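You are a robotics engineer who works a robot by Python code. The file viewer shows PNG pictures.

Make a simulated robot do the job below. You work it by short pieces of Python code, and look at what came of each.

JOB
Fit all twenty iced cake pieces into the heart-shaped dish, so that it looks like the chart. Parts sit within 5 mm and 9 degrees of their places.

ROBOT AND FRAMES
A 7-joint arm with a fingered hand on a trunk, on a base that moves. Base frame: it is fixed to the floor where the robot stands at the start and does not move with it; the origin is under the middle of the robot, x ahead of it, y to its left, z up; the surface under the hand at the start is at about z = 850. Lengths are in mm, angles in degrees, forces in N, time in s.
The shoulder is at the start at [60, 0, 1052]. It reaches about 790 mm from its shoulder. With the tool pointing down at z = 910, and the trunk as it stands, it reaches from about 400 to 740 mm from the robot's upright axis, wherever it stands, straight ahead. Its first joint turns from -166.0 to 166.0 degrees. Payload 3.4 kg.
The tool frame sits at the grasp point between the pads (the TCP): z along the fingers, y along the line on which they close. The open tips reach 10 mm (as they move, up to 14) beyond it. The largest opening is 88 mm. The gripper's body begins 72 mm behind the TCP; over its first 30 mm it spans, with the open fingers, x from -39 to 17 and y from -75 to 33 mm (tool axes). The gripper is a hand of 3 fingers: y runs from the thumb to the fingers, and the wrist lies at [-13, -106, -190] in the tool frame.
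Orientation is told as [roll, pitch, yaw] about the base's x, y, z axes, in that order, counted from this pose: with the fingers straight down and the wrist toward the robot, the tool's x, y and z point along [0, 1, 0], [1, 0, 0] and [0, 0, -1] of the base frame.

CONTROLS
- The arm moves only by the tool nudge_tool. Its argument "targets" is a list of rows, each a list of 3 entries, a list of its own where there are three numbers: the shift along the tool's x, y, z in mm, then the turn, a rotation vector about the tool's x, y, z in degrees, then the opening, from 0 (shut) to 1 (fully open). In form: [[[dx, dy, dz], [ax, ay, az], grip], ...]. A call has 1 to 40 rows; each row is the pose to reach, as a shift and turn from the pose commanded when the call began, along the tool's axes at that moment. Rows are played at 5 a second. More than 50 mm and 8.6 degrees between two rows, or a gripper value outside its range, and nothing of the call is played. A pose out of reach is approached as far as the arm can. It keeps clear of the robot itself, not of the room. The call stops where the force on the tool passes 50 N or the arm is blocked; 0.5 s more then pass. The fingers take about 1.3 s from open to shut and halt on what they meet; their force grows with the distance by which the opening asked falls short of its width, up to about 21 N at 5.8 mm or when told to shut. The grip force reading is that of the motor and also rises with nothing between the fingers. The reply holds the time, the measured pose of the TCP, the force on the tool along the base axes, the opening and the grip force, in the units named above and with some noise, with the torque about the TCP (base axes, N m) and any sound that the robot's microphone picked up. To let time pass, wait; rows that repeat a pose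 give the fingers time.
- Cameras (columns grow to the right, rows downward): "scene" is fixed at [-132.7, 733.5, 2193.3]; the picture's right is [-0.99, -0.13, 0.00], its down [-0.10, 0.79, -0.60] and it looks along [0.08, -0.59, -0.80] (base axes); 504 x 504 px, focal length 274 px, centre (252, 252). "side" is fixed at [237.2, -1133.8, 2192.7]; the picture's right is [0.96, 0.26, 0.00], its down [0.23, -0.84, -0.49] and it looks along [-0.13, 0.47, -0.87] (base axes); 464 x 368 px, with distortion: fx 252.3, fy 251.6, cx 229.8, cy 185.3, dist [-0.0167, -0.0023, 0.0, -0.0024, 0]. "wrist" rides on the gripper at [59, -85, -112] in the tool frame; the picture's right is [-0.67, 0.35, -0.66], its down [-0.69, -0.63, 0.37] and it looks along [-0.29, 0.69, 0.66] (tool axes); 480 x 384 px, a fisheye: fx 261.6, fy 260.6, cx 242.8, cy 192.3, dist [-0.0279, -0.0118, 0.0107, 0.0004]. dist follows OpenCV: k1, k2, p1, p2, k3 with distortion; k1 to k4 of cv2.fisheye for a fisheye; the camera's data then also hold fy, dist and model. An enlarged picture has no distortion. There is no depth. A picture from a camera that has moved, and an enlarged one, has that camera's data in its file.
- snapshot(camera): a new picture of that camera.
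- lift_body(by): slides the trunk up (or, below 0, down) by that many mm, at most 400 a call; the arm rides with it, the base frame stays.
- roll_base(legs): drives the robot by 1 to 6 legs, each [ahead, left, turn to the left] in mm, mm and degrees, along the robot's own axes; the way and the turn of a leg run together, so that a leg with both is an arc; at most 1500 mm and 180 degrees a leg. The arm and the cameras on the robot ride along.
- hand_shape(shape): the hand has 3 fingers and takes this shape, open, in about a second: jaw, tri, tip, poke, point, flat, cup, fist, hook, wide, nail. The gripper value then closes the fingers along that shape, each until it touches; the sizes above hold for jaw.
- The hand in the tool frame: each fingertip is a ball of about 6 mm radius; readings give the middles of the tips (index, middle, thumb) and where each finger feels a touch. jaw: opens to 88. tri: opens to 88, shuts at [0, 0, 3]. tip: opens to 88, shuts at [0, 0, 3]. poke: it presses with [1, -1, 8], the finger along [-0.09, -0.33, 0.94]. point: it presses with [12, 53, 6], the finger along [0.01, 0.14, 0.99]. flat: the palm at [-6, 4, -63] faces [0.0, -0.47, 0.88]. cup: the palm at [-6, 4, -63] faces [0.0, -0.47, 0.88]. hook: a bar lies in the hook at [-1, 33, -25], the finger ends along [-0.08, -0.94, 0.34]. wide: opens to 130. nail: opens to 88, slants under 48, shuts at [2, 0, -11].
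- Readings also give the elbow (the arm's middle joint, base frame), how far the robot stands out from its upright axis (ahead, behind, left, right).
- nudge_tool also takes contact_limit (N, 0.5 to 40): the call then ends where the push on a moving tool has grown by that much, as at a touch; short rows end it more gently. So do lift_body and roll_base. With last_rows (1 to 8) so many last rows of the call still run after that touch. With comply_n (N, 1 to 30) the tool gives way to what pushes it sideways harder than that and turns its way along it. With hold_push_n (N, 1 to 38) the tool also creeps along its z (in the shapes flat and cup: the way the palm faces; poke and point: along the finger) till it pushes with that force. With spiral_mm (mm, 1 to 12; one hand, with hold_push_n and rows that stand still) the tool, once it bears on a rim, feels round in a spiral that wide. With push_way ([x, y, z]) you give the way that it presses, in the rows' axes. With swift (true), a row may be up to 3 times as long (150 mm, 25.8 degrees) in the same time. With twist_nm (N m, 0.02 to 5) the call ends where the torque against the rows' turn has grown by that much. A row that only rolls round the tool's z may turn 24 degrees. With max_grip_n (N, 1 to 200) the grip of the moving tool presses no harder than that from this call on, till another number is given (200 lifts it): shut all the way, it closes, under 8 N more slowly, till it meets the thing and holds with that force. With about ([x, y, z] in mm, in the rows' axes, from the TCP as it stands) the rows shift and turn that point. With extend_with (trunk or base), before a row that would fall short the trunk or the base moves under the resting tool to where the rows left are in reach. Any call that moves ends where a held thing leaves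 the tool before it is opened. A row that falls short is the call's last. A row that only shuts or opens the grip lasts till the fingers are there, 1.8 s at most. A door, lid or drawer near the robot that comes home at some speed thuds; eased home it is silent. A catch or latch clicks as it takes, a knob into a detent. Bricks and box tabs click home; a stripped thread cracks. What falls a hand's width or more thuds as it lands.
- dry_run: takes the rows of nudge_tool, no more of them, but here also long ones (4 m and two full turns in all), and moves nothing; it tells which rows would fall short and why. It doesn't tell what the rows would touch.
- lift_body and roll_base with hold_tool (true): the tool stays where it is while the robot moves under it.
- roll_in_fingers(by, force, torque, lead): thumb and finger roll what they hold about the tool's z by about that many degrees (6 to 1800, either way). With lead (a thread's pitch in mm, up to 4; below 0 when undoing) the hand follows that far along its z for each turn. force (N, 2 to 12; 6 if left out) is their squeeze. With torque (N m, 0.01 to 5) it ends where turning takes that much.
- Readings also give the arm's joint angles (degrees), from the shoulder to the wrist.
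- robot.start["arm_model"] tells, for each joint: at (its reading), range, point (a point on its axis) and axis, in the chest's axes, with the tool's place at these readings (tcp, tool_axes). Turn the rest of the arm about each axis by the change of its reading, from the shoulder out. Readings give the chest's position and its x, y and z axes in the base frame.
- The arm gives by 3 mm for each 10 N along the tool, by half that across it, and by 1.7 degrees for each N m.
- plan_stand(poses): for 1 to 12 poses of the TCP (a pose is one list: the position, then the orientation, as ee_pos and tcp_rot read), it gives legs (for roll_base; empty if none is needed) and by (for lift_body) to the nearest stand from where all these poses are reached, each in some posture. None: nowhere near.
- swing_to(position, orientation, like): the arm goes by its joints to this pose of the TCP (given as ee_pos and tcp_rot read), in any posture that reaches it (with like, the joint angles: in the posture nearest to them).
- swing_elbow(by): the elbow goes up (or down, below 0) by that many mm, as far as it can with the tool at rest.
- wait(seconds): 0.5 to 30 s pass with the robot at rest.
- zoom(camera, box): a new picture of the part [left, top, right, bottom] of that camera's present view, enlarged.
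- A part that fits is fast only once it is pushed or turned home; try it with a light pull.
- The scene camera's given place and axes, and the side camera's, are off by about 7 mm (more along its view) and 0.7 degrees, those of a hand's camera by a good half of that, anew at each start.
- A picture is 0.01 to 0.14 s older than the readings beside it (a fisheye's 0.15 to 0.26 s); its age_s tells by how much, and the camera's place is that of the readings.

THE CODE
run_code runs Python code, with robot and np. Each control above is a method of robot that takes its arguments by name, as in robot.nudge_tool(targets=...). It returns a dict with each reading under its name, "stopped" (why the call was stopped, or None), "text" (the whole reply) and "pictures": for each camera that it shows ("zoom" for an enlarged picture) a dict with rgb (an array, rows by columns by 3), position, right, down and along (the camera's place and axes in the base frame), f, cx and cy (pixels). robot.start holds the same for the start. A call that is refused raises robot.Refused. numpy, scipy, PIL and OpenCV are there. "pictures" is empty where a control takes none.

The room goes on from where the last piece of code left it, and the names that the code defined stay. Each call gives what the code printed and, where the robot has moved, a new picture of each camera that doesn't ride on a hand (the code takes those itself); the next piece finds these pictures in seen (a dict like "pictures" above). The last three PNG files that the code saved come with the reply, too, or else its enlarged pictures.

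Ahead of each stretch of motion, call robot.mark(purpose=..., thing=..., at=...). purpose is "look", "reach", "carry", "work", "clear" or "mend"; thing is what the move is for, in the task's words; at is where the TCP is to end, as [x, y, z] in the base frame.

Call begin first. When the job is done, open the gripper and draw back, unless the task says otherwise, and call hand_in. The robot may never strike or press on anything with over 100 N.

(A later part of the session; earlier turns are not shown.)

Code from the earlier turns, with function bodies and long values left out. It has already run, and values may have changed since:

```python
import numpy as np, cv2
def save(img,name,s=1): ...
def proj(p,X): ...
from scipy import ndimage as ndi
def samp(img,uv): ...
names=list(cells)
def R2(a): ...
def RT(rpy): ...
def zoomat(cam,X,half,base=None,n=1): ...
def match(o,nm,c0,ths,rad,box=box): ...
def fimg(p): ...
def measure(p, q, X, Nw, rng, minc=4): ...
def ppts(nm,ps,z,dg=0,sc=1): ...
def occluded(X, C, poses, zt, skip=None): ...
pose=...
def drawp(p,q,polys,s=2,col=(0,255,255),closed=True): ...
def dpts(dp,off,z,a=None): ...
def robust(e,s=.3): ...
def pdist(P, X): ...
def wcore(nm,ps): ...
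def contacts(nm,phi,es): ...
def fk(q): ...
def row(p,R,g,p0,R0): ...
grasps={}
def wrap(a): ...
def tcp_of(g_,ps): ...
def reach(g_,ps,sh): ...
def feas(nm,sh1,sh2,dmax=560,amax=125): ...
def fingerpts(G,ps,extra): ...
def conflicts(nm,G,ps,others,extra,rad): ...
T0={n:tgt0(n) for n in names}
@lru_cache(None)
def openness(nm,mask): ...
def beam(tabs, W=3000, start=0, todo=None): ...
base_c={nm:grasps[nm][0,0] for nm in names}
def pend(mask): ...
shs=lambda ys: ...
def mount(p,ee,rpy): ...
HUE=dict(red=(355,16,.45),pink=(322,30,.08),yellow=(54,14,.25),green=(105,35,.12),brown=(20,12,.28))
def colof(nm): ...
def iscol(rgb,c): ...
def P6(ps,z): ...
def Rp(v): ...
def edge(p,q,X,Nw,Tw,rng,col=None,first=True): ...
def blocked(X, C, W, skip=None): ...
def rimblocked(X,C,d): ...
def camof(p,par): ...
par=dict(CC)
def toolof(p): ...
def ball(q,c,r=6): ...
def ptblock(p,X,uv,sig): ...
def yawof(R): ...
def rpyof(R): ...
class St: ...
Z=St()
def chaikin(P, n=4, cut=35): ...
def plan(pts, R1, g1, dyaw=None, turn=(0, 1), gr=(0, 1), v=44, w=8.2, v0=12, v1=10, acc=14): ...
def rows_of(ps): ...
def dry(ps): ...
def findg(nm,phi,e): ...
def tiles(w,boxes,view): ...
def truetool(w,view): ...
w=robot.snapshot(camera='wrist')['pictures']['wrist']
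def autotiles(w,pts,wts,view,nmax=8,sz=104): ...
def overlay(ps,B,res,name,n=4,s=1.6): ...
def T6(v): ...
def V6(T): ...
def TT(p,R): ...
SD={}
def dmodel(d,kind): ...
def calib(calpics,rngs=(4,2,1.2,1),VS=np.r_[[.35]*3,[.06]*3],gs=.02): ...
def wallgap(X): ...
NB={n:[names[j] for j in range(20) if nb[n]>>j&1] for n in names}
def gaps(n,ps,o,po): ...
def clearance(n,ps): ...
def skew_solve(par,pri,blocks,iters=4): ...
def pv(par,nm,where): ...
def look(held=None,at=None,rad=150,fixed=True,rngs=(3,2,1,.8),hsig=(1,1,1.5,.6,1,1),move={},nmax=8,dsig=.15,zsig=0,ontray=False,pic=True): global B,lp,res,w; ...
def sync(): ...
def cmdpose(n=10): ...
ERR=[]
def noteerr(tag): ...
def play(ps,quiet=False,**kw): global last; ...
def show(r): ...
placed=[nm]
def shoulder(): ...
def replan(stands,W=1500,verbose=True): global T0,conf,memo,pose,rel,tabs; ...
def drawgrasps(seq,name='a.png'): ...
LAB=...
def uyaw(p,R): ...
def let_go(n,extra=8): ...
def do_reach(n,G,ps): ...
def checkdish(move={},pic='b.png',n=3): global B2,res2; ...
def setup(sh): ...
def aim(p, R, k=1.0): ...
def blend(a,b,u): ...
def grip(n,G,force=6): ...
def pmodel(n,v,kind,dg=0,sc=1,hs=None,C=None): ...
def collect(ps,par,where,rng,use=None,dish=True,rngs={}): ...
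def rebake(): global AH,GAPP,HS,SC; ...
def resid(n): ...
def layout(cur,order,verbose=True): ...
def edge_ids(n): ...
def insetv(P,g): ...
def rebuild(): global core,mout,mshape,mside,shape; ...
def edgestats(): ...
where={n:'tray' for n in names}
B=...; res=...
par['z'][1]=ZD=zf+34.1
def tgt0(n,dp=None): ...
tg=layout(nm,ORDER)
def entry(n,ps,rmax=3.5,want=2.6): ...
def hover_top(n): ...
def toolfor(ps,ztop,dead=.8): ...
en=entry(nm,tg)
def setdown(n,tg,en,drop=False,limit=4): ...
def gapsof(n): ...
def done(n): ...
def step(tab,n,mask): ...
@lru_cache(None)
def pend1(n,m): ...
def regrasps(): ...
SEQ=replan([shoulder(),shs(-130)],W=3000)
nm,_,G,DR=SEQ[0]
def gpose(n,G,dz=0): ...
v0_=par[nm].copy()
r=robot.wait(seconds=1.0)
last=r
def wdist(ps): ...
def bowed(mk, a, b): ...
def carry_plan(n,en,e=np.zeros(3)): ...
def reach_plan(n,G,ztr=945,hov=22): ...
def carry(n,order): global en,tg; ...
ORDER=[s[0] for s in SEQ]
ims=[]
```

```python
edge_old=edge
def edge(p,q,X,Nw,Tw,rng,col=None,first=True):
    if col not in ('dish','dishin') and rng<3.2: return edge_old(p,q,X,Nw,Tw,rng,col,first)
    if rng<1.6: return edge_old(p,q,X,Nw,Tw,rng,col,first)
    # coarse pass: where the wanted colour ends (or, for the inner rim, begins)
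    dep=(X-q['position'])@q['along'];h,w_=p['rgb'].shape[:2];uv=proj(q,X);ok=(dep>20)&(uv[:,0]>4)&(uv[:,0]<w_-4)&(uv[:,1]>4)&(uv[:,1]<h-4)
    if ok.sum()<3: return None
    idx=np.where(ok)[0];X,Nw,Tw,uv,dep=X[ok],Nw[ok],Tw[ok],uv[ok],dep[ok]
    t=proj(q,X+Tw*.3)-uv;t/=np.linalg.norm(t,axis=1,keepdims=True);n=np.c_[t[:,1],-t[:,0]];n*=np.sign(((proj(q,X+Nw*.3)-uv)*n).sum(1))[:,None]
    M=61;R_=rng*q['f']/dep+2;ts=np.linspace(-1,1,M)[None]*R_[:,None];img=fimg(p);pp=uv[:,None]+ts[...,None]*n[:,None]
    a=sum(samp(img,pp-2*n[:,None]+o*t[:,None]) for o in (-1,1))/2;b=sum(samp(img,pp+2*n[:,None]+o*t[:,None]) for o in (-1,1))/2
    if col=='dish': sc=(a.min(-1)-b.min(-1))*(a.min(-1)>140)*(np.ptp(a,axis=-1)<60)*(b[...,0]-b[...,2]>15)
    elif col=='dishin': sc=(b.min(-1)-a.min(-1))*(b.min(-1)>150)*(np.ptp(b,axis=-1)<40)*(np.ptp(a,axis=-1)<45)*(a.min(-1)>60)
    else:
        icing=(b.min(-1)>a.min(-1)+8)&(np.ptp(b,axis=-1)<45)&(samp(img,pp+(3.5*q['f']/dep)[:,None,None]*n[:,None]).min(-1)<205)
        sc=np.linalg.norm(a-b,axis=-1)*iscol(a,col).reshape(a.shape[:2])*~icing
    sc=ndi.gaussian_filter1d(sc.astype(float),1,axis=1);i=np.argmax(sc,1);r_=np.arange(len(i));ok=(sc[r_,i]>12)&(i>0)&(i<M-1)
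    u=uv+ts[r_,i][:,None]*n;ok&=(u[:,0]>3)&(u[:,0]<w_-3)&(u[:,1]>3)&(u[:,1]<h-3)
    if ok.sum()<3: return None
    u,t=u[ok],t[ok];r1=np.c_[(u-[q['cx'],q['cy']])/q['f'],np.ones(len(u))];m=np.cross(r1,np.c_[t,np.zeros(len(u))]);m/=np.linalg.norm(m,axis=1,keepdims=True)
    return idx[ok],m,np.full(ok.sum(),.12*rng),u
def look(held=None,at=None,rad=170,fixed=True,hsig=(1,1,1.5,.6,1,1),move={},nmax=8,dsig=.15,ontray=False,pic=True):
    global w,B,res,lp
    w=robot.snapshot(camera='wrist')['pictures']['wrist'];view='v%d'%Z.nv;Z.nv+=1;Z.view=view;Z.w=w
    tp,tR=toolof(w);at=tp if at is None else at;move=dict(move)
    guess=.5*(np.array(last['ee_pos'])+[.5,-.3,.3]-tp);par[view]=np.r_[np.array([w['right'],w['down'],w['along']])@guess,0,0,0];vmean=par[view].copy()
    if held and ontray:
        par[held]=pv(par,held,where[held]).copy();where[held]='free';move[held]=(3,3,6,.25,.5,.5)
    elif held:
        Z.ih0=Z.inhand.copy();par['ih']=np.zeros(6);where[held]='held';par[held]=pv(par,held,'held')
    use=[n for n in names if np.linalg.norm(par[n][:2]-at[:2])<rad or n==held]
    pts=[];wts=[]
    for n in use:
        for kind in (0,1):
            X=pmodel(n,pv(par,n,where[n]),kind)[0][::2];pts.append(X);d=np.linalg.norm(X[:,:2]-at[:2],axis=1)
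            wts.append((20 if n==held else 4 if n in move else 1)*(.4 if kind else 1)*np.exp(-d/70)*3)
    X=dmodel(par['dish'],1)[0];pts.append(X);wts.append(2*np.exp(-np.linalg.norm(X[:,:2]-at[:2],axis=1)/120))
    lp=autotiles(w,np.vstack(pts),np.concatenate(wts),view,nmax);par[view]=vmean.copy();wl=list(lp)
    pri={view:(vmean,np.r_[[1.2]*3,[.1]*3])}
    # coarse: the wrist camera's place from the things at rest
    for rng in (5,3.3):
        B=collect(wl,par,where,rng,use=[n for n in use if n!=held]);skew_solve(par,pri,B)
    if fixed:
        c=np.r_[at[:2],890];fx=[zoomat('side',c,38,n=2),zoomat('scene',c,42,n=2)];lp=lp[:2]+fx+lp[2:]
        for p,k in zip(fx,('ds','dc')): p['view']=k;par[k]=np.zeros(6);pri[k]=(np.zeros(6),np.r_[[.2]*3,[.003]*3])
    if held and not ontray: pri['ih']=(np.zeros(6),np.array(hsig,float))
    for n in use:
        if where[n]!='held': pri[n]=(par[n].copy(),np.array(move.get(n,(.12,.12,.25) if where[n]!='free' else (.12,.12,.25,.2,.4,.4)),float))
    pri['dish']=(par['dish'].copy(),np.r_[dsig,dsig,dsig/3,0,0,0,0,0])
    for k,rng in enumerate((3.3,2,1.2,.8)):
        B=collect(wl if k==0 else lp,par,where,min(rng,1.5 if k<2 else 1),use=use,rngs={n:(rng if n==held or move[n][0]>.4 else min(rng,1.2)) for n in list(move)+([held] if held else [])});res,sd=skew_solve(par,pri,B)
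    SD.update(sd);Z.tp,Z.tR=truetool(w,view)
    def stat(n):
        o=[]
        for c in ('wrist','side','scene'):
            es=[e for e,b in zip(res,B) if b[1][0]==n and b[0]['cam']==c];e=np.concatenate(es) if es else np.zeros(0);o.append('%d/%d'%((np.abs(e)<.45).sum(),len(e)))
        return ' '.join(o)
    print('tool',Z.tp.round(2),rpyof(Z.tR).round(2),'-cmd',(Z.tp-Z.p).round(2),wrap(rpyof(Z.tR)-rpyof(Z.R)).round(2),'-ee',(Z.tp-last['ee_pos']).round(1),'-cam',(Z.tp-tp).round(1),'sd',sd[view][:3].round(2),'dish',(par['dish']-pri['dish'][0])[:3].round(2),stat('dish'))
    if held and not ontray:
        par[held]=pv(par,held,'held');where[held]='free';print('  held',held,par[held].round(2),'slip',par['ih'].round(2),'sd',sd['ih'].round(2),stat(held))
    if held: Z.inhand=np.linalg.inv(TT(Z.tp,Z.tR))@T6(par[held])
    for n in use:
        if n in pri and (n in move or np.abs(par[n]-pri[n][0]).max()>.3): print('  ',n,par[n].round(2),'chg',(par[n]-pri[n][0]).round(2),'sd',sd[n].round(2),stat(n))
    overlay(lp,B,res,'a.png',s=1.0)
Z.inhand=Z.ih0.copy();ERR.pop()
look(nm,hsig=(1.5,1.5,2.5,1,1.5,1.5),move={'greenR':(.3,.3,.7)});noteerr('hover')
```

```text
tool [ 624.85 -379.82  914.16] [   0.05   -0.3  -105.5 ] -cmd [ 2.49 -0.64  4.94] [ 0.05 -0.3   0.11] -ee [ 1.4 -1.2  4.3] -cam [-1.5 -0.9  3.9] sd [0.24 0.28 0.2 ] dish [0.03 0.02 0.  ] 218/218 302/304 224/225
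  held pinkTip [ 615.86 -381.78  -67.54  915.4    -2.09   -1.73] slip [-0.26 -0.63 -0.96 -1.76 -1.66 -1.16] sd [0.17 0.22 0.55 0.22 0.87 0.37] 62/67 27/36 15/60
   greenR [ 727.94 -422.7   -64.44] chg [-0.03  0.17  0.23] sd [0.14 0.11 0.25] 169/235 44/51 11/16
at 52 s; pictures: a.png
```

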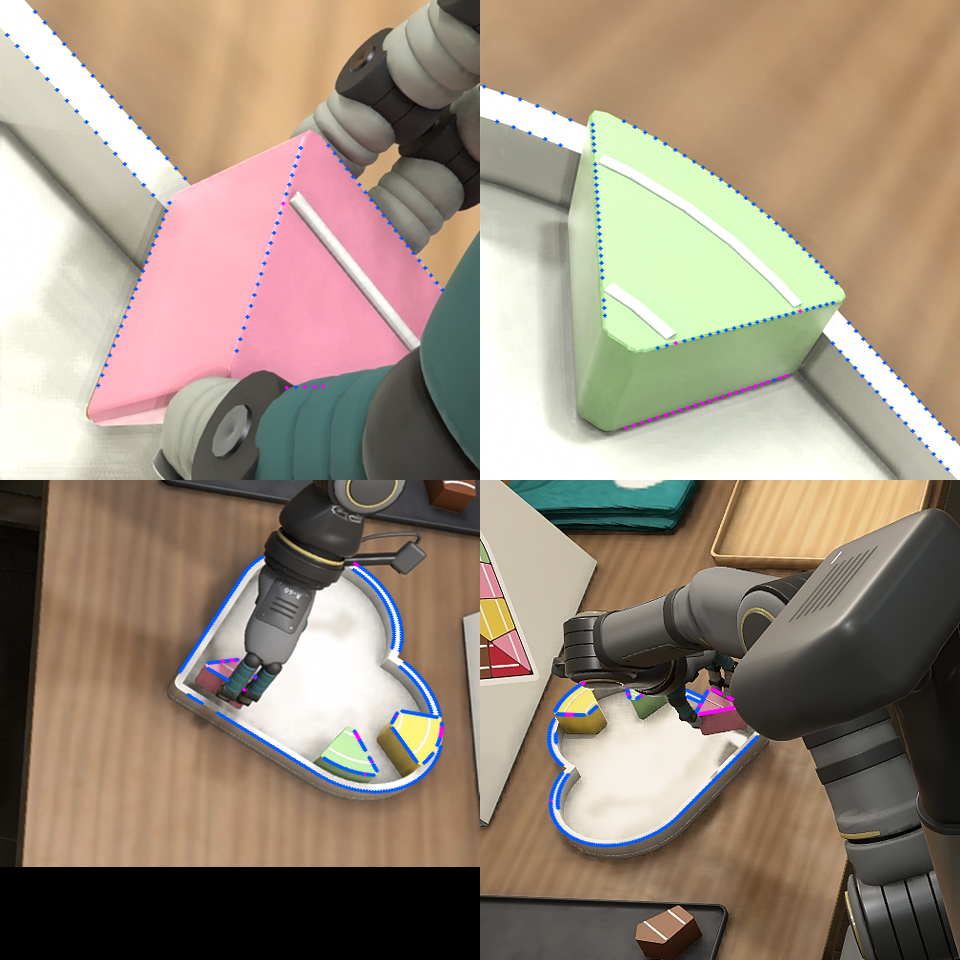

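```python
last=robot.wait(seconds=0.5);show(last)
Z.inhand=Z.ih0.copy();ERR.pop()
look(nm,hsig=(1.5,1.5,2.5,1,1.5,1.5),move={'greenR':(.3,.3,.7)});noteerr('hover');resid(nm)
```

```text
{'time': 52.3, 'ee_pos': [623.4, -378.7, 910.0], 'wrist_force': [-0.8, -0.5, -0.5], 'opening': 31.4, 'finger_force': 5.7, 'fingertips': [[6.2, 21.6, 3.5], [-10.4, 19.5, 2.7], [0.7, -24.1, 3.8]], 'joint angles': [67.7, 37.3, 39.4, 95.3, -68.9, 65.2, 112.0]} ['mean force: [0.35, -0.1, -0.11]', 'touch: [[5.3, 17.1, 3.1], [-8.4, 14.8, 3.0], [1.9, -20.3, 2.9]]']
tool [ 625.41 -379.65  910.11] [   0.05   -0.27 -105.49] -cmd [ 3.06 -0.47  0.89] [ 0.05 -0.27  0.12] -ee [ 2.  -1.   0.1] -cam [-0.9 -0.7 -0.3] sd [0.23 0.27 0.2 ] dish [-0.  0.  0.] 220/220 302/304 224/225
  held pinkTip [ 617.5  -380.57  -68.48  913.02   -0.38   -1.56] slip [ 0.82  0.41 -1.91 -0.09  0.02 -0.98] sd [0.16 0.2  0.46 0.2  0.64 0.36] 58/62 27/35 61/70
   greenR [ 727.97 -422.67  -64.4 ] chg [0.03 0.03 0.04] sd [0.14 0.11 0.24] 174/257 45/51 10/17
wrist 0 [ 0.1  0.1  0.   0.   0.   0.3 -0.   0.2 -0.1  0.7  0.7  0.1  0.1  0.  -0.  -0.  -0.  -0.1 -0.   0.   0. ]
wrist 1 [ 0.   0.1  0.   0.   0.   0.1  0.1  0.1  0.  -0.2 -0.3]
side 0 [ 2.1  1.  -0.1  0.3  0.1  2.6  1.4  0.  -0.1  0.3  0.1 -0.1 -0.1 -0.  -0.   0.   0.2  1.4]
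scene 0 [-0.1 -0.1  2.4  0.2  0.1 -0.1 -0.3 -0.   0.2  0.1  2.1  0.2 -0.2  0.1 -0.2  0.1 -0.1  0.2 -0.1  0.3  2.7  0.1  0.4  2.2  0.7 -0.  -0.   0.   0.1  0.2  0.1  0.1  0.1
  0.2  0.1]
at 52 s; pictures: scene, side, a.png
```

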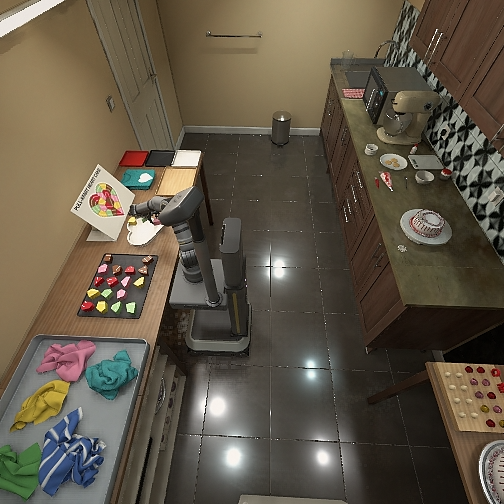

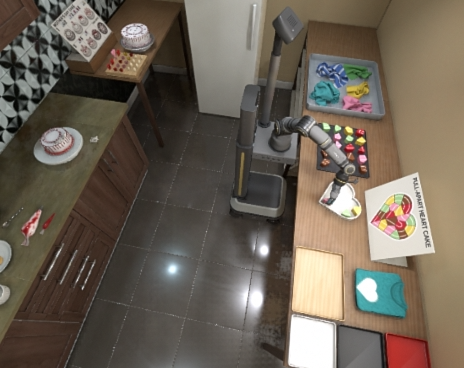

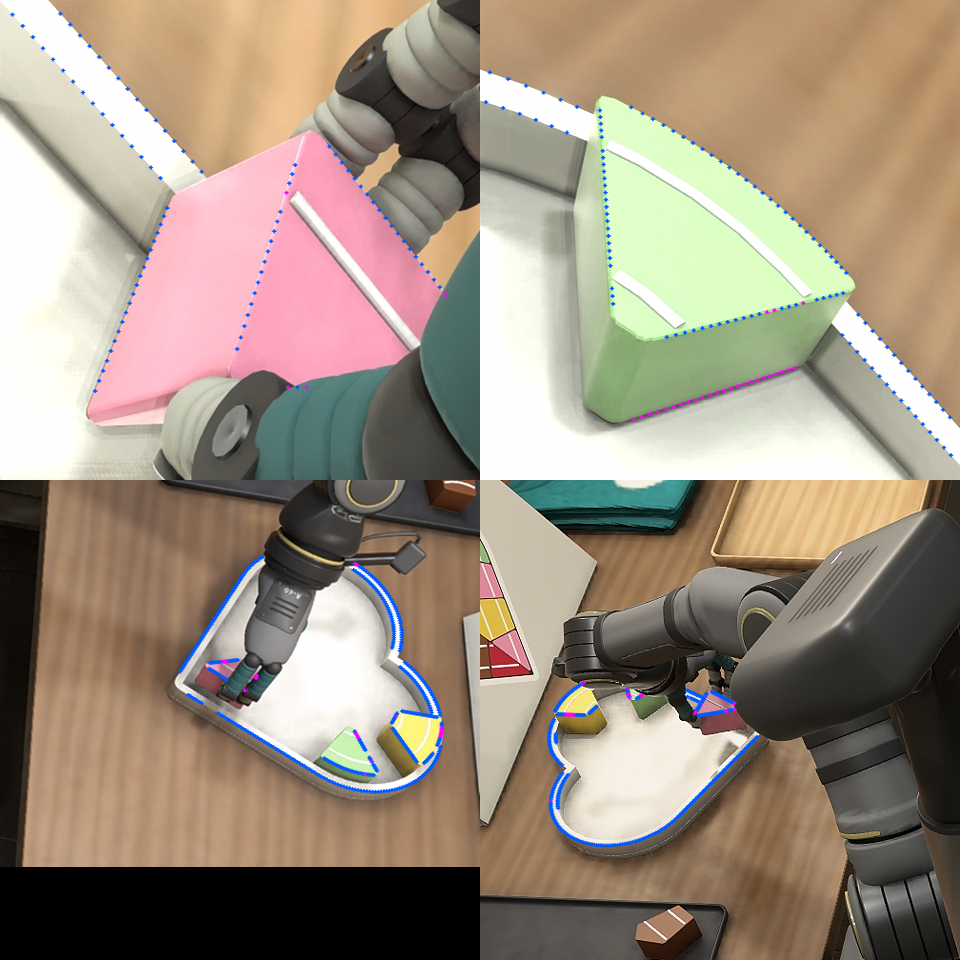

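```python
collect_all=collect
def collect(ps,par,where,rng,use=None,dish=True,rngs={}):
    return [b for b in collect_all(ps,par,where,rng,use,dish,rngs) if not (b[1][0] in where and where[b[1][0]]=='dish' and b[1][1]==1)]
plan0=plan
def plan(*a,**k):
    ps=plan0(*a,**k);return ps+[ps[-1]]*2
def setdown(n,tg,en,drop=False,limit=4,hdrop=13.0):
    h0=par[n][3]-ZD;now=par[n][:3].copy();now[2]=tg[2]+wrap(now[2]-tg[2]);hend=hdrop if drop else -0.9
    top=(34+1.5) if hover_top(n)>ZD+30 else 18.   # height at which the foot enters
    seq=[(now+.75*(en-now),h0-.25*(h0-top)),(en,h0-.65*(h0-top)),(en,top-1.5)]
    h=top-1.5;slide=np.linalg.norm((en-tg)[:2])>.3;hs=hend+(3.5 if slide else 1.5)
    k=max(1,int(np.ceil((h-hs)/5)))
    seq+=[(en,h+(hs-h)*(i+1)/k) for i in range(k)]
    if slide: seq+=[(en+.55*(tg-en),hend+2.4),(en+.9*(tg-en),hend+1.6),(tg,hend+.8)]
    seq+=[(tg,hend)]*3
    ps=[aim(*toolfor(a,ZD+b))+(0.0,) for a,b in seq]
    robot.mark(purpose='carry',thing=LAB[n],at=ps[-1][0].round().tolist())
    r=play(ps,contact_limit=limit)
    after(n,tg);return r
def after(n,tg):
    look(n,hsig=(1,1,1.5,1,1.5,1.5),move={o:(.5,.5,1) for o in NB[n] if o in placed});noteerr('down')
    print('  off target',(par[n][:2]-tg[:2]).round(2),wrap(par[n][2]-tg[2]).round(2),'height',round(par[n][3]-ZD,2),'gaps',gapsof(n))
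r=setdown(nm,tg,en)
```

```text
{'time': 54.9, 'ee_pos': [618.6, -382.1, 886.4], 'wrist_force': [0.2, 0.7, 1.4], 'opening': 29.3, 'finger_force': 4.4, 'fingertips': [[5.9, 20.4, 2.7], [-9.8, 17.5, 2.9], [0.1, -21.8, 1.7]], 'joint angles': [68.6, 39.8, 39.0, 97.1, -72.6, 63.0, 113.4]} ['mean force: [0.17, 0.38, 0.87]', 'touch: [[5.9, 16.0, 3.3], [-8.0, 12.1, 3.4], [2.2, -18.1, 2.3]]']
tool [ 619.23 -382.31  886.72] [  -0.88   -0.16 -103.83] -cmd [ 1.73 -1.24  0.66] [-0.09 -0.11 -0.02] -ee [ 0.6 -0.2  0.3] -cam [ 1.2 -1.1 -0.2] sd [0.2  0.25 0.17] dish [-0.06  0.05  0.  ] 220/220 266/269 222/225
  held pinkTip [ 614.36 -381.67  -72.87  890.89    0.32   -0.65] slip [ 2.98  1.8  -6.05  1.15  0.32  0.04] sd [0.15 0.18 0.43 0.19 0.51 0.35] 77/82 22/32 52/69
  off target [1.65 1.04] -6.18 height 0.03 gaps {'wall': -0.06}
at 55 s; pictures: scene, side, a.png
```

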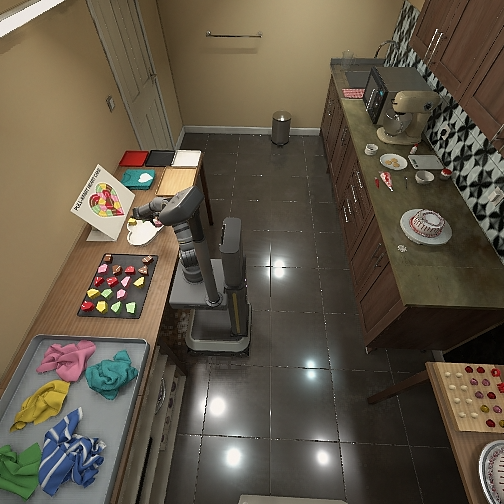

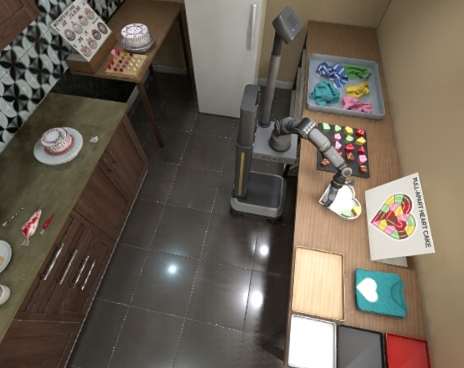

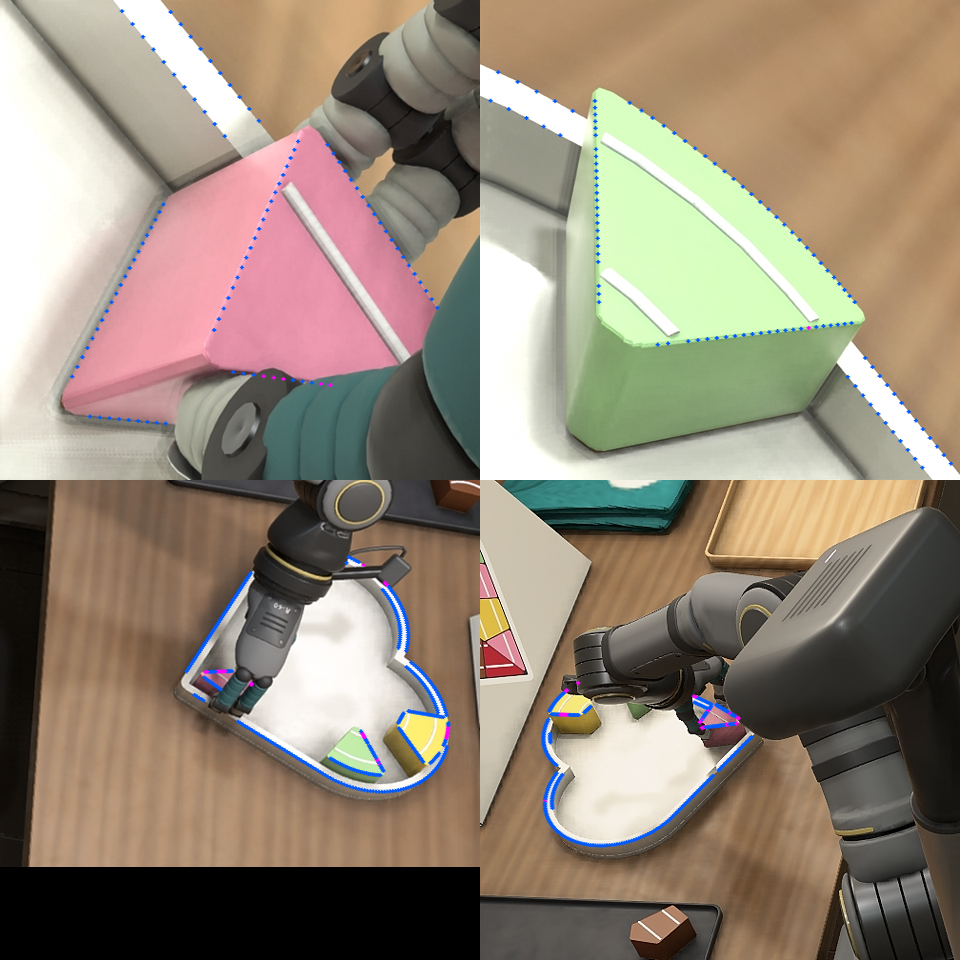

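```python
def adjust(n,t2,lift=1.2,hend=-0.9,steps=3,purpose='carry',k=1.0):
    now=par[n][:3].copy();now[2]=t2[2]+wrap(now[2]-t2[2])
    seq=[(now+(t2-now)*(i+1)/steps,max(lift,hend)) for i in range(steps)]+[(t2,hend)]*3
    ps=[aim(*toolfor(a,ZD+b,dead=5),k=k)+(0.0,) for a,b in seq]
    robot.mark(purpose=purpose,thing=LAB[n],at=ps[-1][0].round().tolist())
    r=play(ps,contact_limit=4);after(n,t2);return r
along=R2(par['dish'][2])@np.array([1,1])/2**.5
t2=tg+np.r_[along*.9,0];print(t2,clearance(nm,t2))
r=adjust(nm,t2,purpose='mend')
```

```text
[ 613.54668917 -383.04501579  -66.68376575] 0.2693957239790499
{'time': 56.3, 'ee_pos': [618.1, -382.1, 886.3], 'wrist_force': [-0.1, -0.1, 1.7], 'opening': 29.1, 'finger_force': 4.9, 'fingertips': [[5.9, 20.4, 2.7], [-9.1, 17.2, 3.0], [0.1, -21.8, 1.7]], 'joint angles': [70.2, 38.0, 39.2, 100.2, -74.5, 58.4, 110.2]} ['mean force: [0.22, -0.12, 1.28]', 'touch: [[6.0, 15.7, 2.0], [-8.0, 11.6, 3.2], [2.4, -18.2, 2.5]]']
tool [ 618.19 -382.28  886.59] [ -0.95  -0.28 -97.83] -cmd [ 1.46 -0.35  1.45] [-0.21 -0.15 -0.2 ] -ee [ 0.1 -0.2  0.3] -cam [-0.3 -1.4  0.7] sd [0.2  0.24 0.17] dish [ 0.    0.   -0.01] 214/214 260/266 217/219
  held pinkTip [ 613.9  -382.14  -67.74  890.87    0.22   -0.22] slip [ 0.61  0.   -0.87  0.1  -0.06  0.31] sd [0.15 0.18 0.42 0.19 0.49 0.34] 77/79 33/39 44/63
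  off target [0.35 0.91] -1.06 height 0.0 gaps {'wall': 0.98}
at 56 s; pictures: scene, side, a.png
```

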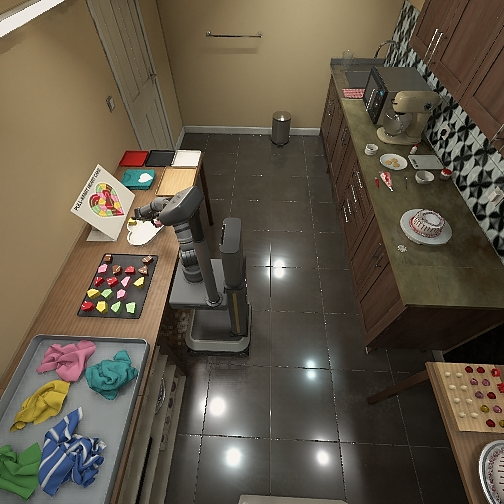

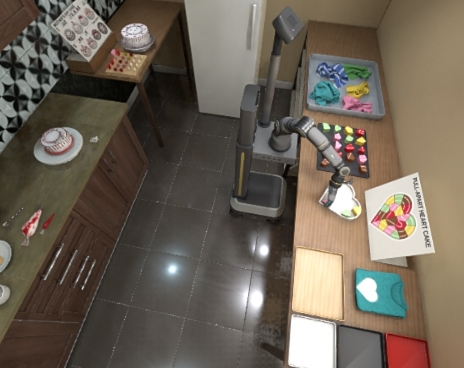

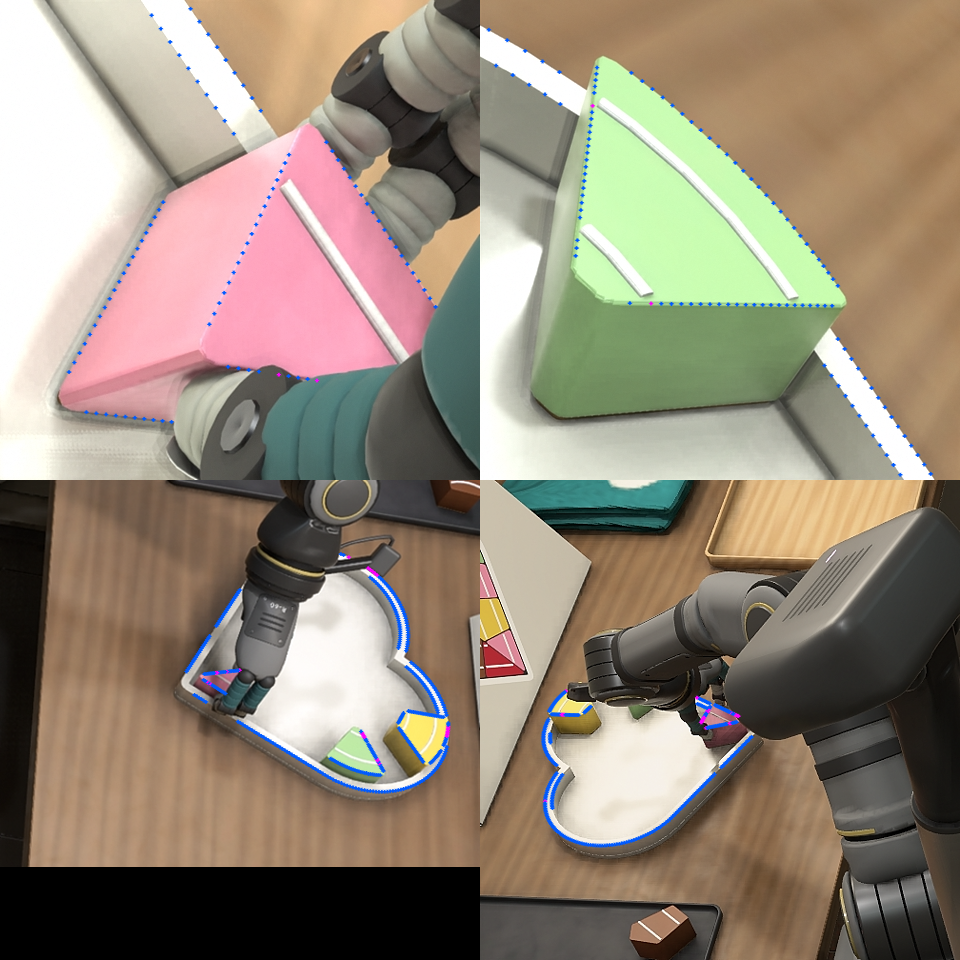

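```python
done(nm);prev=nm
def regrasps():
  for n in names:
    L=[];es=np.arange(-9,12.1,1.)
    for phi in range(0,360,2):
        c=contacts(n,phi,es);cl=contacts(n,phi,es-2.5);cr=contacts(n,phi,es+2.5);fl=np.maximum(np.abs(contacts(n,phi,es-6)[2,1]),np.abs(contacts(n,phi,es+6)[2,1]))
        for j,e in enumerate(es):
            ang=np.abs(np.array([c[:,1,j],cl[:,1,j],cr[:,1,j]])).max(0);a=c[:,1,j]
            mis=c[0,0,j]-c[1,0,j];w_=(c[0,0,j]+c[1,0,j])/2-c[2,0,j]-12;strad=a[0]>10 and a[1]<-10
            fa=0 if strad else (a[0]+a[1])/2;net=abs(fa+a[2])/2
            fc=8+.2*np.abs(a[:2]).max() if strad else .75*ang[:2].max()
            cost=max(ang[2],fc)+0.9*max(0,min(fl[j],55)-33)+0.5*net+(1.0 if strad else 2.0)*abs(mis)+1.0*abs(e-0.5)+0.3*max(0,w_-50)
            if cost<55: L.append((cost,phi,e,((c[0,0,j]+c[1,0,j])/2+c[2,0,j])/2,w_,mis,*a))
    grasps[n]=np.array(sorted(L));base_c[n]=grasps[n][0,0]
regrasps()
try: S1=replan([shoulder()],W=3000)
except ValueError: print('none')
SEQ=replan([shoulder(),shs(-130)],W=3000);drawgrasps(SEQ)
```

```text
total 445
  brownTL   st0 drop 0 open 198 cost 27 phi 78 e -8 mid 2.2 w 46 mis -3.1 ang 21 -10 13 [260.  54. 443.  45.]
  redTip    st0 drop 1 open 171 cost 23 phi 294 e 1 mid 4.6 w 45 mis -0.6 ang 64 -60 -3 [ 545.   86.  463. -101.]
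  brownLL   st0 drop 0 open 233 cost 21 phi 36 e -2 mid 0.1 w 53 mis -0.3 ang 38 -36 -9 [306.  81. 369.  14.]
  pinkR     st0 drop 0 open 214 cost 34 phi 296 e 0 mid -1.6 w 56 mis -4.9 ang 19 19 11 [ 564.   99.  557. -100.]
  yellowL   st0 drop 0 open 234 cost 22 phi 10 e 4 mid 0.5 w 40 mis -1.3 ang 5 5 -14 [371. 121. 350. -36.]
  greenL    st0 drop 0 open 123 cost 21 phi 326 e 1 mid -0.4 w 53 mis 2.5 ang -10 -10 -7 [346.  69. 446. -90.]
  redC      st0 drop 0 open 293 cost 19 phi 0 e 1 mid -3.2 w 39 mis 0.0 ang -0 -0 0 [427. 110. 404. -40.]
  pinkCL    st0 drop 1 open  95 cost 14 phi 320 e 0 mid 0.9 w 44 mis -2.0 ang 10 -10 4 [396. -92. 455. -89.]
  redT      st0 drop 0 open 189 cost 30 phi 82 e 3 mid -0.2 w 43 mis 3.0 ang -7 -18 -14 [429. -77. 474.  52.]
  brownC    st0 drop 0 open 185 cost 15 phi 96 e 7 mid 1.1 w 54 mis 0.3 ang -1 -1 -4 [419. -71. 503.  77.]
  pinkT     st0 drop 0 open 149 cost 22 phi 14 e 2 mid 3.1 w 36 mis 0.4 ang 34 -41 14 [298.   0. 460. -25.]
  yellowC   st0 drop 1 open  27 cost 21 phi 36 e 3 mid 3.1 w 45 mis 3.3 ang 37 -36 -0 [526.  68. 417.   1.]
  greenLL   st0 drop 1 open  26 cost 7 phi 140 e 3 mid 1.2 w 41 mis -0.2 ang 1 1 3 [414. -53. 503. 119.]
  brownR    st0 drop 0 open 122 cost 15 phi 352 e 0 mid -0.3 w 48 mis -1.8 ang 12 1 -7 [564.  96. 527. -42.]
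  yellowLR  st0 drop 1 open  27 cost 15 phi 62 e 1 mid 1.2 w 43 mis 2.7 ang 16 -16 -1 [414.  -3. 449.  47.]
  greenT    st0 drop 1 open 103 cost 23 phi 34 e 0 mid 3.4 w 46 mis -0.7 ang 43 -53 -14 [460.  95. 496.  -1.]
  redU      st0 drop 1 open  28 cost 20 phi 320 e -1 mid 2.0 w 46 mis -0.3 ang 34 -35 -13 [535.  56. 537. -81.]
total 405
  brownTL   st0 drop 0 open 198 cost 27 phi 78 e -8 mid 2.2 w 46 mis -3.1 ang 21 -10 13 [260.  54. 443.  45.]
  redT      st0 drop 0 open 189 cost 30 phi 82 e 3 mid -0.2 w 43 mis 3.0 ang -7 -18 -14 [429. -77. 474.  52.]
  redTip    st0 drop 1 open 171 cost 23 phi 294 e 1 mid 4.6 w 45 mis -0.6 ang 64 -60 -3 [ 545.   86.  463. -101.]
  greenL    st0 drop 0 open 194 cost 21 phi 326 e 1 mid -0.4 w 53 mis 2.5 ang -10 -10 -7 [346.  69. 446. -90.]
  brownLL   st1 drop 0 open 233 cost 21 phi 36 e -2 mid 0.1 w 53 mis -0.3 ang 38 -36 -9 [264.  64. 307.   3.]
  yellowL   st1 drop 0 open 170 cost 16 phi 20 e 1 mid 1.4 w 38 mis 1.2 ang -5 -5 -10 [393. 115. 308. -38.]
  redC      st1 drop 0 open 293 cost 19 phi 0 e 1 mid -3.2 w 39 mis 0.0 ang -0 -0 0 [409.  98. 362. -52.]
  greenLL   st1 drop 1 open  44 cost 7 phi 140 e 3 mid 1.2 w 41 mis -0.2 ang 1 1 3 [459. -64. 436. 112.]
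  pinkCL    st1 drop 1 open  95 cost 14 phi 320 e 0 mid 0.9 w 44 mis -2.0 ang 10 -10 4 [ 451. -102.  427. -101.]
  brownR    st1 drop 0 open 122 cost 8 phi 2 e 0 mid -0.5 w 47 mis -0.2 ang 6 -4 3 [556.  97. 466. -39.]
  pinkR     st1 drop 0 open 214 cost 20 phi 130 e -3 mid 1.4 w 50 mis -0.6 ang 33 -26 -5 [538. -99. 539. 109.]
  brownC    st1 drop 0 open 185 cost 15 phi 96 e 7 mid 1.1 w 54 mis 0.3 ang -1 -1 -4 [443. -83. 433.  70.]
  pinkT     st1 drop 0 open 149 cost 22 phi 14 e 2 mid 3.1 w 36 mis 0.4 ang 34 -41 14 [321. -17. 417. -35.]
  yellowC   st1 drop 1 open  27 cost 21 phi 38 e 2 mid 3.1 w 45 mis 3.6 ang 36 -38 2 [543.  61. 369.  -8.]
  yellowLR  st1 drop 1 open  27 cost 15 phi 62 e 1 mid 1.2 w 43 mis 2.7 ang 16 -16 -1 [457. -14. 377.  40.]
  greenT    st1 drop 1 open 103 cost 23 phi 36 e 0 mid 3.5 w 46 mis -2.5 ang 43 -44 -12 [494.  87. 447.  -8.]
  redU      st1 drop 1 open  28 cost 20 phi 318 e 0 mid 1.8 w 46 mis -0.7 ang 35 -33 -15 [556.  45. 502. -92.]
at 56 s; pictures: a.png
```

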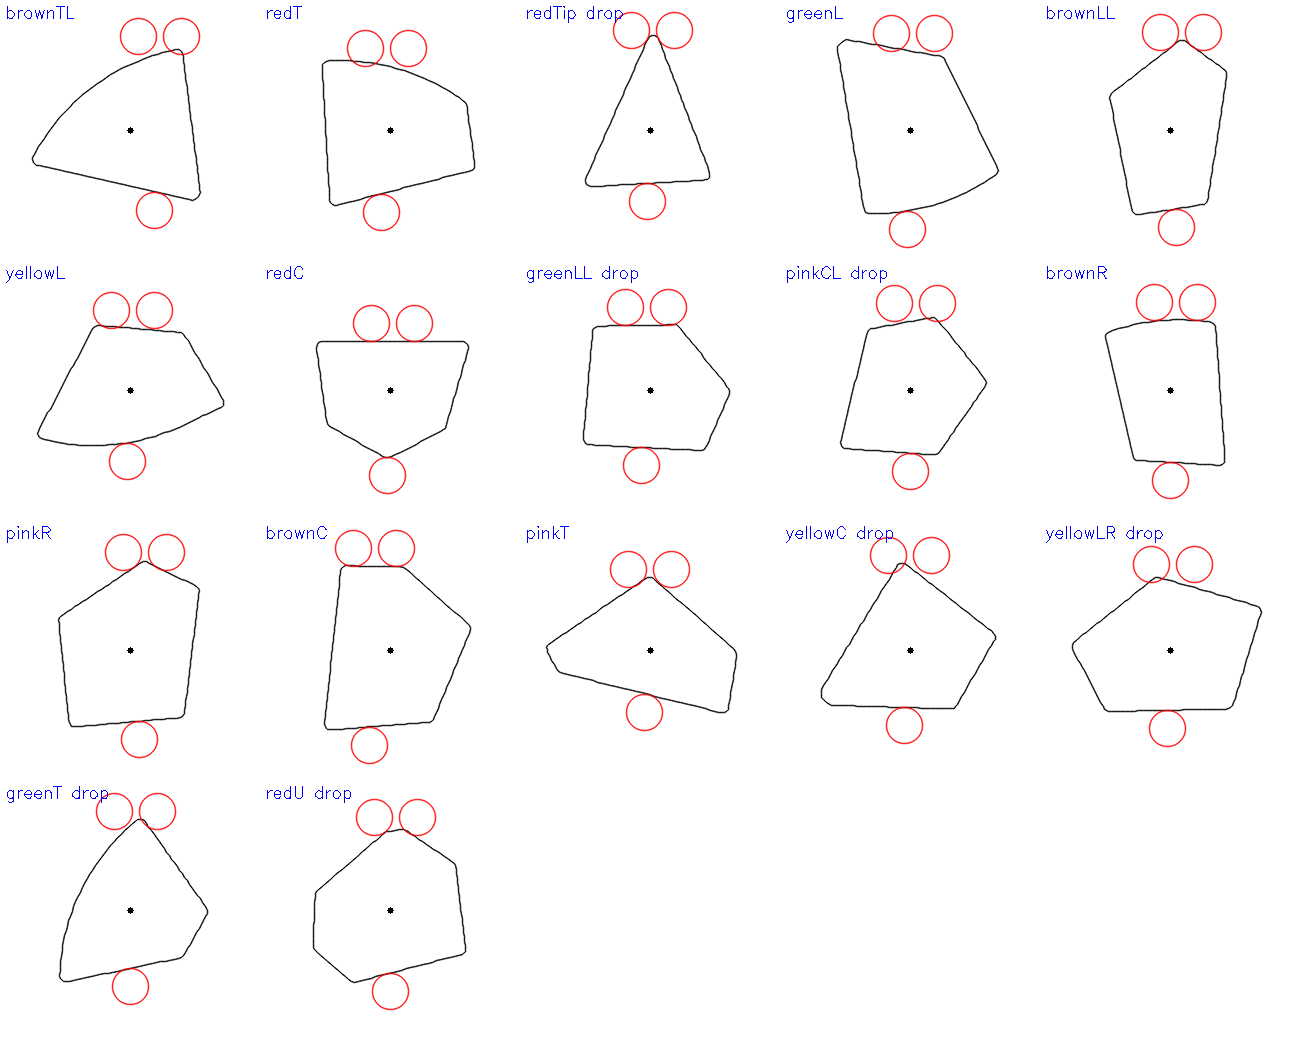

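```python
def regrasps():
  for n in names:
    L=[];es=np.arange(-9,12.1,1.)
    for phi in range(0,360,2):
        c=contacts(n,phi,es);cl=contacts(n,phi,es-2.5);cr=contacts(n,phi,es+2.5);fl=np.maximum(np.abs(contacts(n,phi,es-6)[2,1]),np.abs(contacts(n,phi,es+6)[2,1]))
        for j,e in enumerate(es):
            A_=np.array([c[:,1,j],cl[:,1,j],cr[:,1,j]]);ang=np.abs(A_).max(0);a=c[:,1,j]
            mis=c[0,0,j]-c[1,0,j];w_=(c[0,0,j]+c[1,0,j])/2-c[2,0,j]-12;strad=A_[:,0].min()>15 and A_[:,1].max()<-15
            fa=0 if strad else (a[0]+a[1])/2;net=abs(fa+a[2])/2
            fc=8+.2*np.abs(a[:2]).max() if strad else .75*ang[:2].max()
            cost=max(ang[2],fc)+0.9*max(0,min(fl[j],55)-33)+0.5*net+2.0*abs(mis)+1.0*abs(e-0.5)+0.3*max(0,w_-50)
            if cost<55: L.append((cost,phi,e,((c[0,0,j]+c[1,0,j])/2+c[2,0,j])/2,w_,mis,*a))
    grasps[n]=np.array(sorted(L));base_c[n]=grasps[n][0,0]
regrasps()
SEQ=replan([shoulder(),shs(-130)],W=3000)
def options(n,sh=None,k=4):
    sh=shoulder() if sh is None else sh;mask=sum(1<<names.index(o) for o in placed);out=[]
    for c,i,m1,m2 in setup(sh)[n]:
        if m1&~mask: continue
        G=grasps[n][i];out.append((G,bool(m2&mask)));d1,a1=reach(G,pose[n],sh);d2,a2=reach(G,T0[n],sh)
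        print(n,'drop',bool(m2&mask),'c %.0f'%c,'cost %.0f phi %d e %d mid %.1f w %.0f mis %.1f ang %.0f %.0f %.0f'%tuple(G),np.r_[d1,a1,d2,a2].round())
        if len(out)>=k: break
    return out
nm='redTip';G,DR=options(nm)[0]
def go_next(n,G,prev):
    ps=reach_plan(n,G);d=dry(ps[:-2]+[gpose(n,G)+(.5,)])
    if 'every' not in d: print(d);return False
    if prev: let_go(prev)
    do_reach(n,G,reach_plan(n,G))
    if prev: checkdish({prev:(1,1,2),**{o:(.4,.4,1) for o in NB[prev] if o in placed}});print(gapsof(prev))
    return not last['stopped']
if abs(G[1]-294)<10: go_next(nm,G,prev)
```

```text
total 412
  brownTL   st0 drop 0 open 198 cost 23 phi 308 e 0 mid 4.4 w 48 mis -1.3 ang 47 -49 9 [ 327. -113.  514. -107.]
  greenL    st0 drop 0 open 194 cost 21 phi 326 e 1 mid -0.4 w 53 mis 2.5 ang -10 -10 -7 [346.  69. 446. -90.]
  redTip    st0 drop 1 open 171 cost 23 phi 294 e 1 mid 4.6 w 45 mis -0.6 ang 64 -60 -3 [ 545.   86.  463. -101.]
  redT      st0 drop 0 open 189 cost 30 phi 82 e 3 mid -0.2 w 43 mis 3.0 ang -7 -18 -14 [429. -77. 474.  52.]
  brownLL   st1 drop 0 open 233 cost 22 phi 38 e -3 mid 0.1 w 53 mis 0.0 ang 36 -38 -7 [269.  66. 308.   6.]
  redC      st1 drop 0 open 293 cost 19 phi 0 e 1 mid -3.2 w 39 mis 0.0 ang -0 -0 0 [409.  98. 362. -52.]
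  pinkCL    st1 drop 0 open 164 cost 23 phi 28 e 1 mid -0.8 w 39 mis -2.1 ang 8 8 13 [354. -25. 332. -22.]
  yellowL   st1 drop 1 open 114 cost 16 phi 20 e 1 mid 1.4 w 38 mis 1.2 ang -5 -5 -10 [393. 115. 308. -38.]
  greenLL   st1 drop 1 open  26 cost 7 phi 140 e 3 mid 1.2 w 41 mis -0.2 ang 1 1 3 [459. -64. 436. 112.]
  pinkR     st1 drop 0 open 214 cost 21 phi 130 e -3 mid 1.4 w 50 mis -0.6 ang 33 -26 -5 [538. -99. 539. 109.]
  brownR    st1 drop 0 open 122 cost 8 phi 2 e 0 mid -0.5 w 47 mis -0.2 ang 6 -4 3 [556.  97. 466. -39.]
  brownC    st1 drop 0 open 185 cost 15 phi 96 e 7 mid 1.1 w 54 mis 0.3 ang -1 -1 -4 [443. -83. 433.  70.]
  pinkT     st1 drop 0 open 149 cost 22 phi 14 e 2 mid 3.1 w 36 mis 0.4 ang 34 -41 14 [321. -17. 417. -35.]
  greenT    st1 drop 1 open 103 cost 24 phi 34 e 0 mid 3.4 w 46 mis -0.7 ang 43 -53 -14 [491.  85. 447. -11.]
  yellowLR  st1 drop 1 open  27 cost 17 phi 56 e 0 mid 1.0 w 43 mis 2.5 ang -7 -10 -7 [458. -21. 370.  33.]
  yellowC   st1 drop 1 open  27 cost 23 phi 40 e 3 mid 3.1 w 44 mis 0.4 ang 54 -40 4 [545.  63. 369.  -5.]
  redU      st1 drop 1 open  28 cost 21 phi 318 e 0 mid 1.8 w 46 mis -0.7 ang 35 -33 -15 [556.  45. 502. -92.]
redTip drop True c 27 cost 23 phi 294 e 1 mid 4.6 w 45 mis -0.6 ang 64 -60 -3 [ 545.   86.  463. -101.]
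redTip drop True c 47 cost 39 phi 274 e 11 mid 0.7 w 50 mis -0.7 ang 65 -49 -12 [ 499.   65.  508. -120.]
would fall short: row 24, 25, 26, 27 (row 24: the arm is stretched; short by 14.0 mm and 176.0 degrees; another posture of the arm reaches the last pose; with extend_with the robot looks for a place from which the rows are in reach)
at 56 s; pictures: scene, side
```

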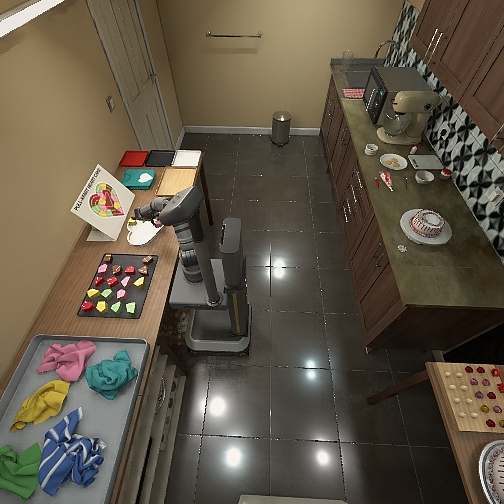

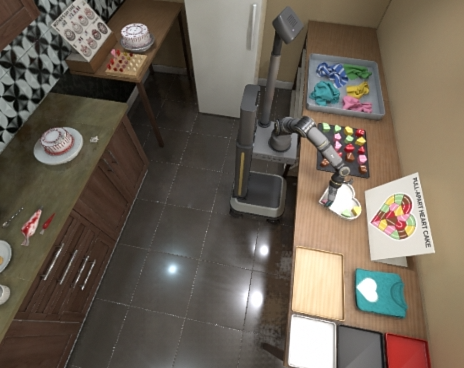

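```python
def rows_of(ps):
    out=[];pr=np.zeros(3)
    for p,R,g in ps:
        r_=row(p,R,g,Z.p,Z.R);v=np.array(r_[1]);a=np.linalg.norm(v)
        if a>1e-6:
            v2=v*(a-360)/a
            if np.linalg.norm(v2-pr)<np.linalg.norm(v-pr): v=v2
        r_[1]=v.tolist();pr=v;out.append(r_)
    return out
go_next(nm,G,prev)
```

```text
{'time': 64.1, 'ee_pos': [805.1, 75.7, 908.9], 'wrist_force': [-0.4, -0.9, -0.3], 'opening': 53.5, 'finger_force': 0.1, 'fingertips': [[5.3, 33.3, 2.8], [-9.6, 32.4, 2.7], [-0.6, -33.5, 2.3]], 'joint angles': [34.1, 82.8, 87.5, 55.4, -49.6, 74.6, -65.0]} ['mean force: [0.18, -0.05, -0.3]']
tool [807.11  75.79 907.85] [-0.04 -0.06 86.96] -cmd [ 3.22  0.47 -0.11] [-0.04 -0.06  0.07] -ee [ 2.   0.1 -1. ] -cam [ 2.5 -1.3 -0.3] sd [0.11 0.14 0.07] dish [0.01 0.01 0.  ] 0/0 0/0 38/38
   redTip [806.51  69.75 153.02] chg [ 0.12 -0.01  0.13] sd [0.1  0.09 0.3 ] 99/100 30/35 70/74
dish [ 0.   -0.01 -0.01]
   pinkTip [ 614.33 -381.89  -68.38] chg [ 0.43  0.25 -0.64] sd [0.16 0.16 0.48] 140 88% clear 1.17 off [-0.5  0.9 -1.6]
{'wall': 1.17}
at 64 s; pictures: scene, side, a.png, b.png
```

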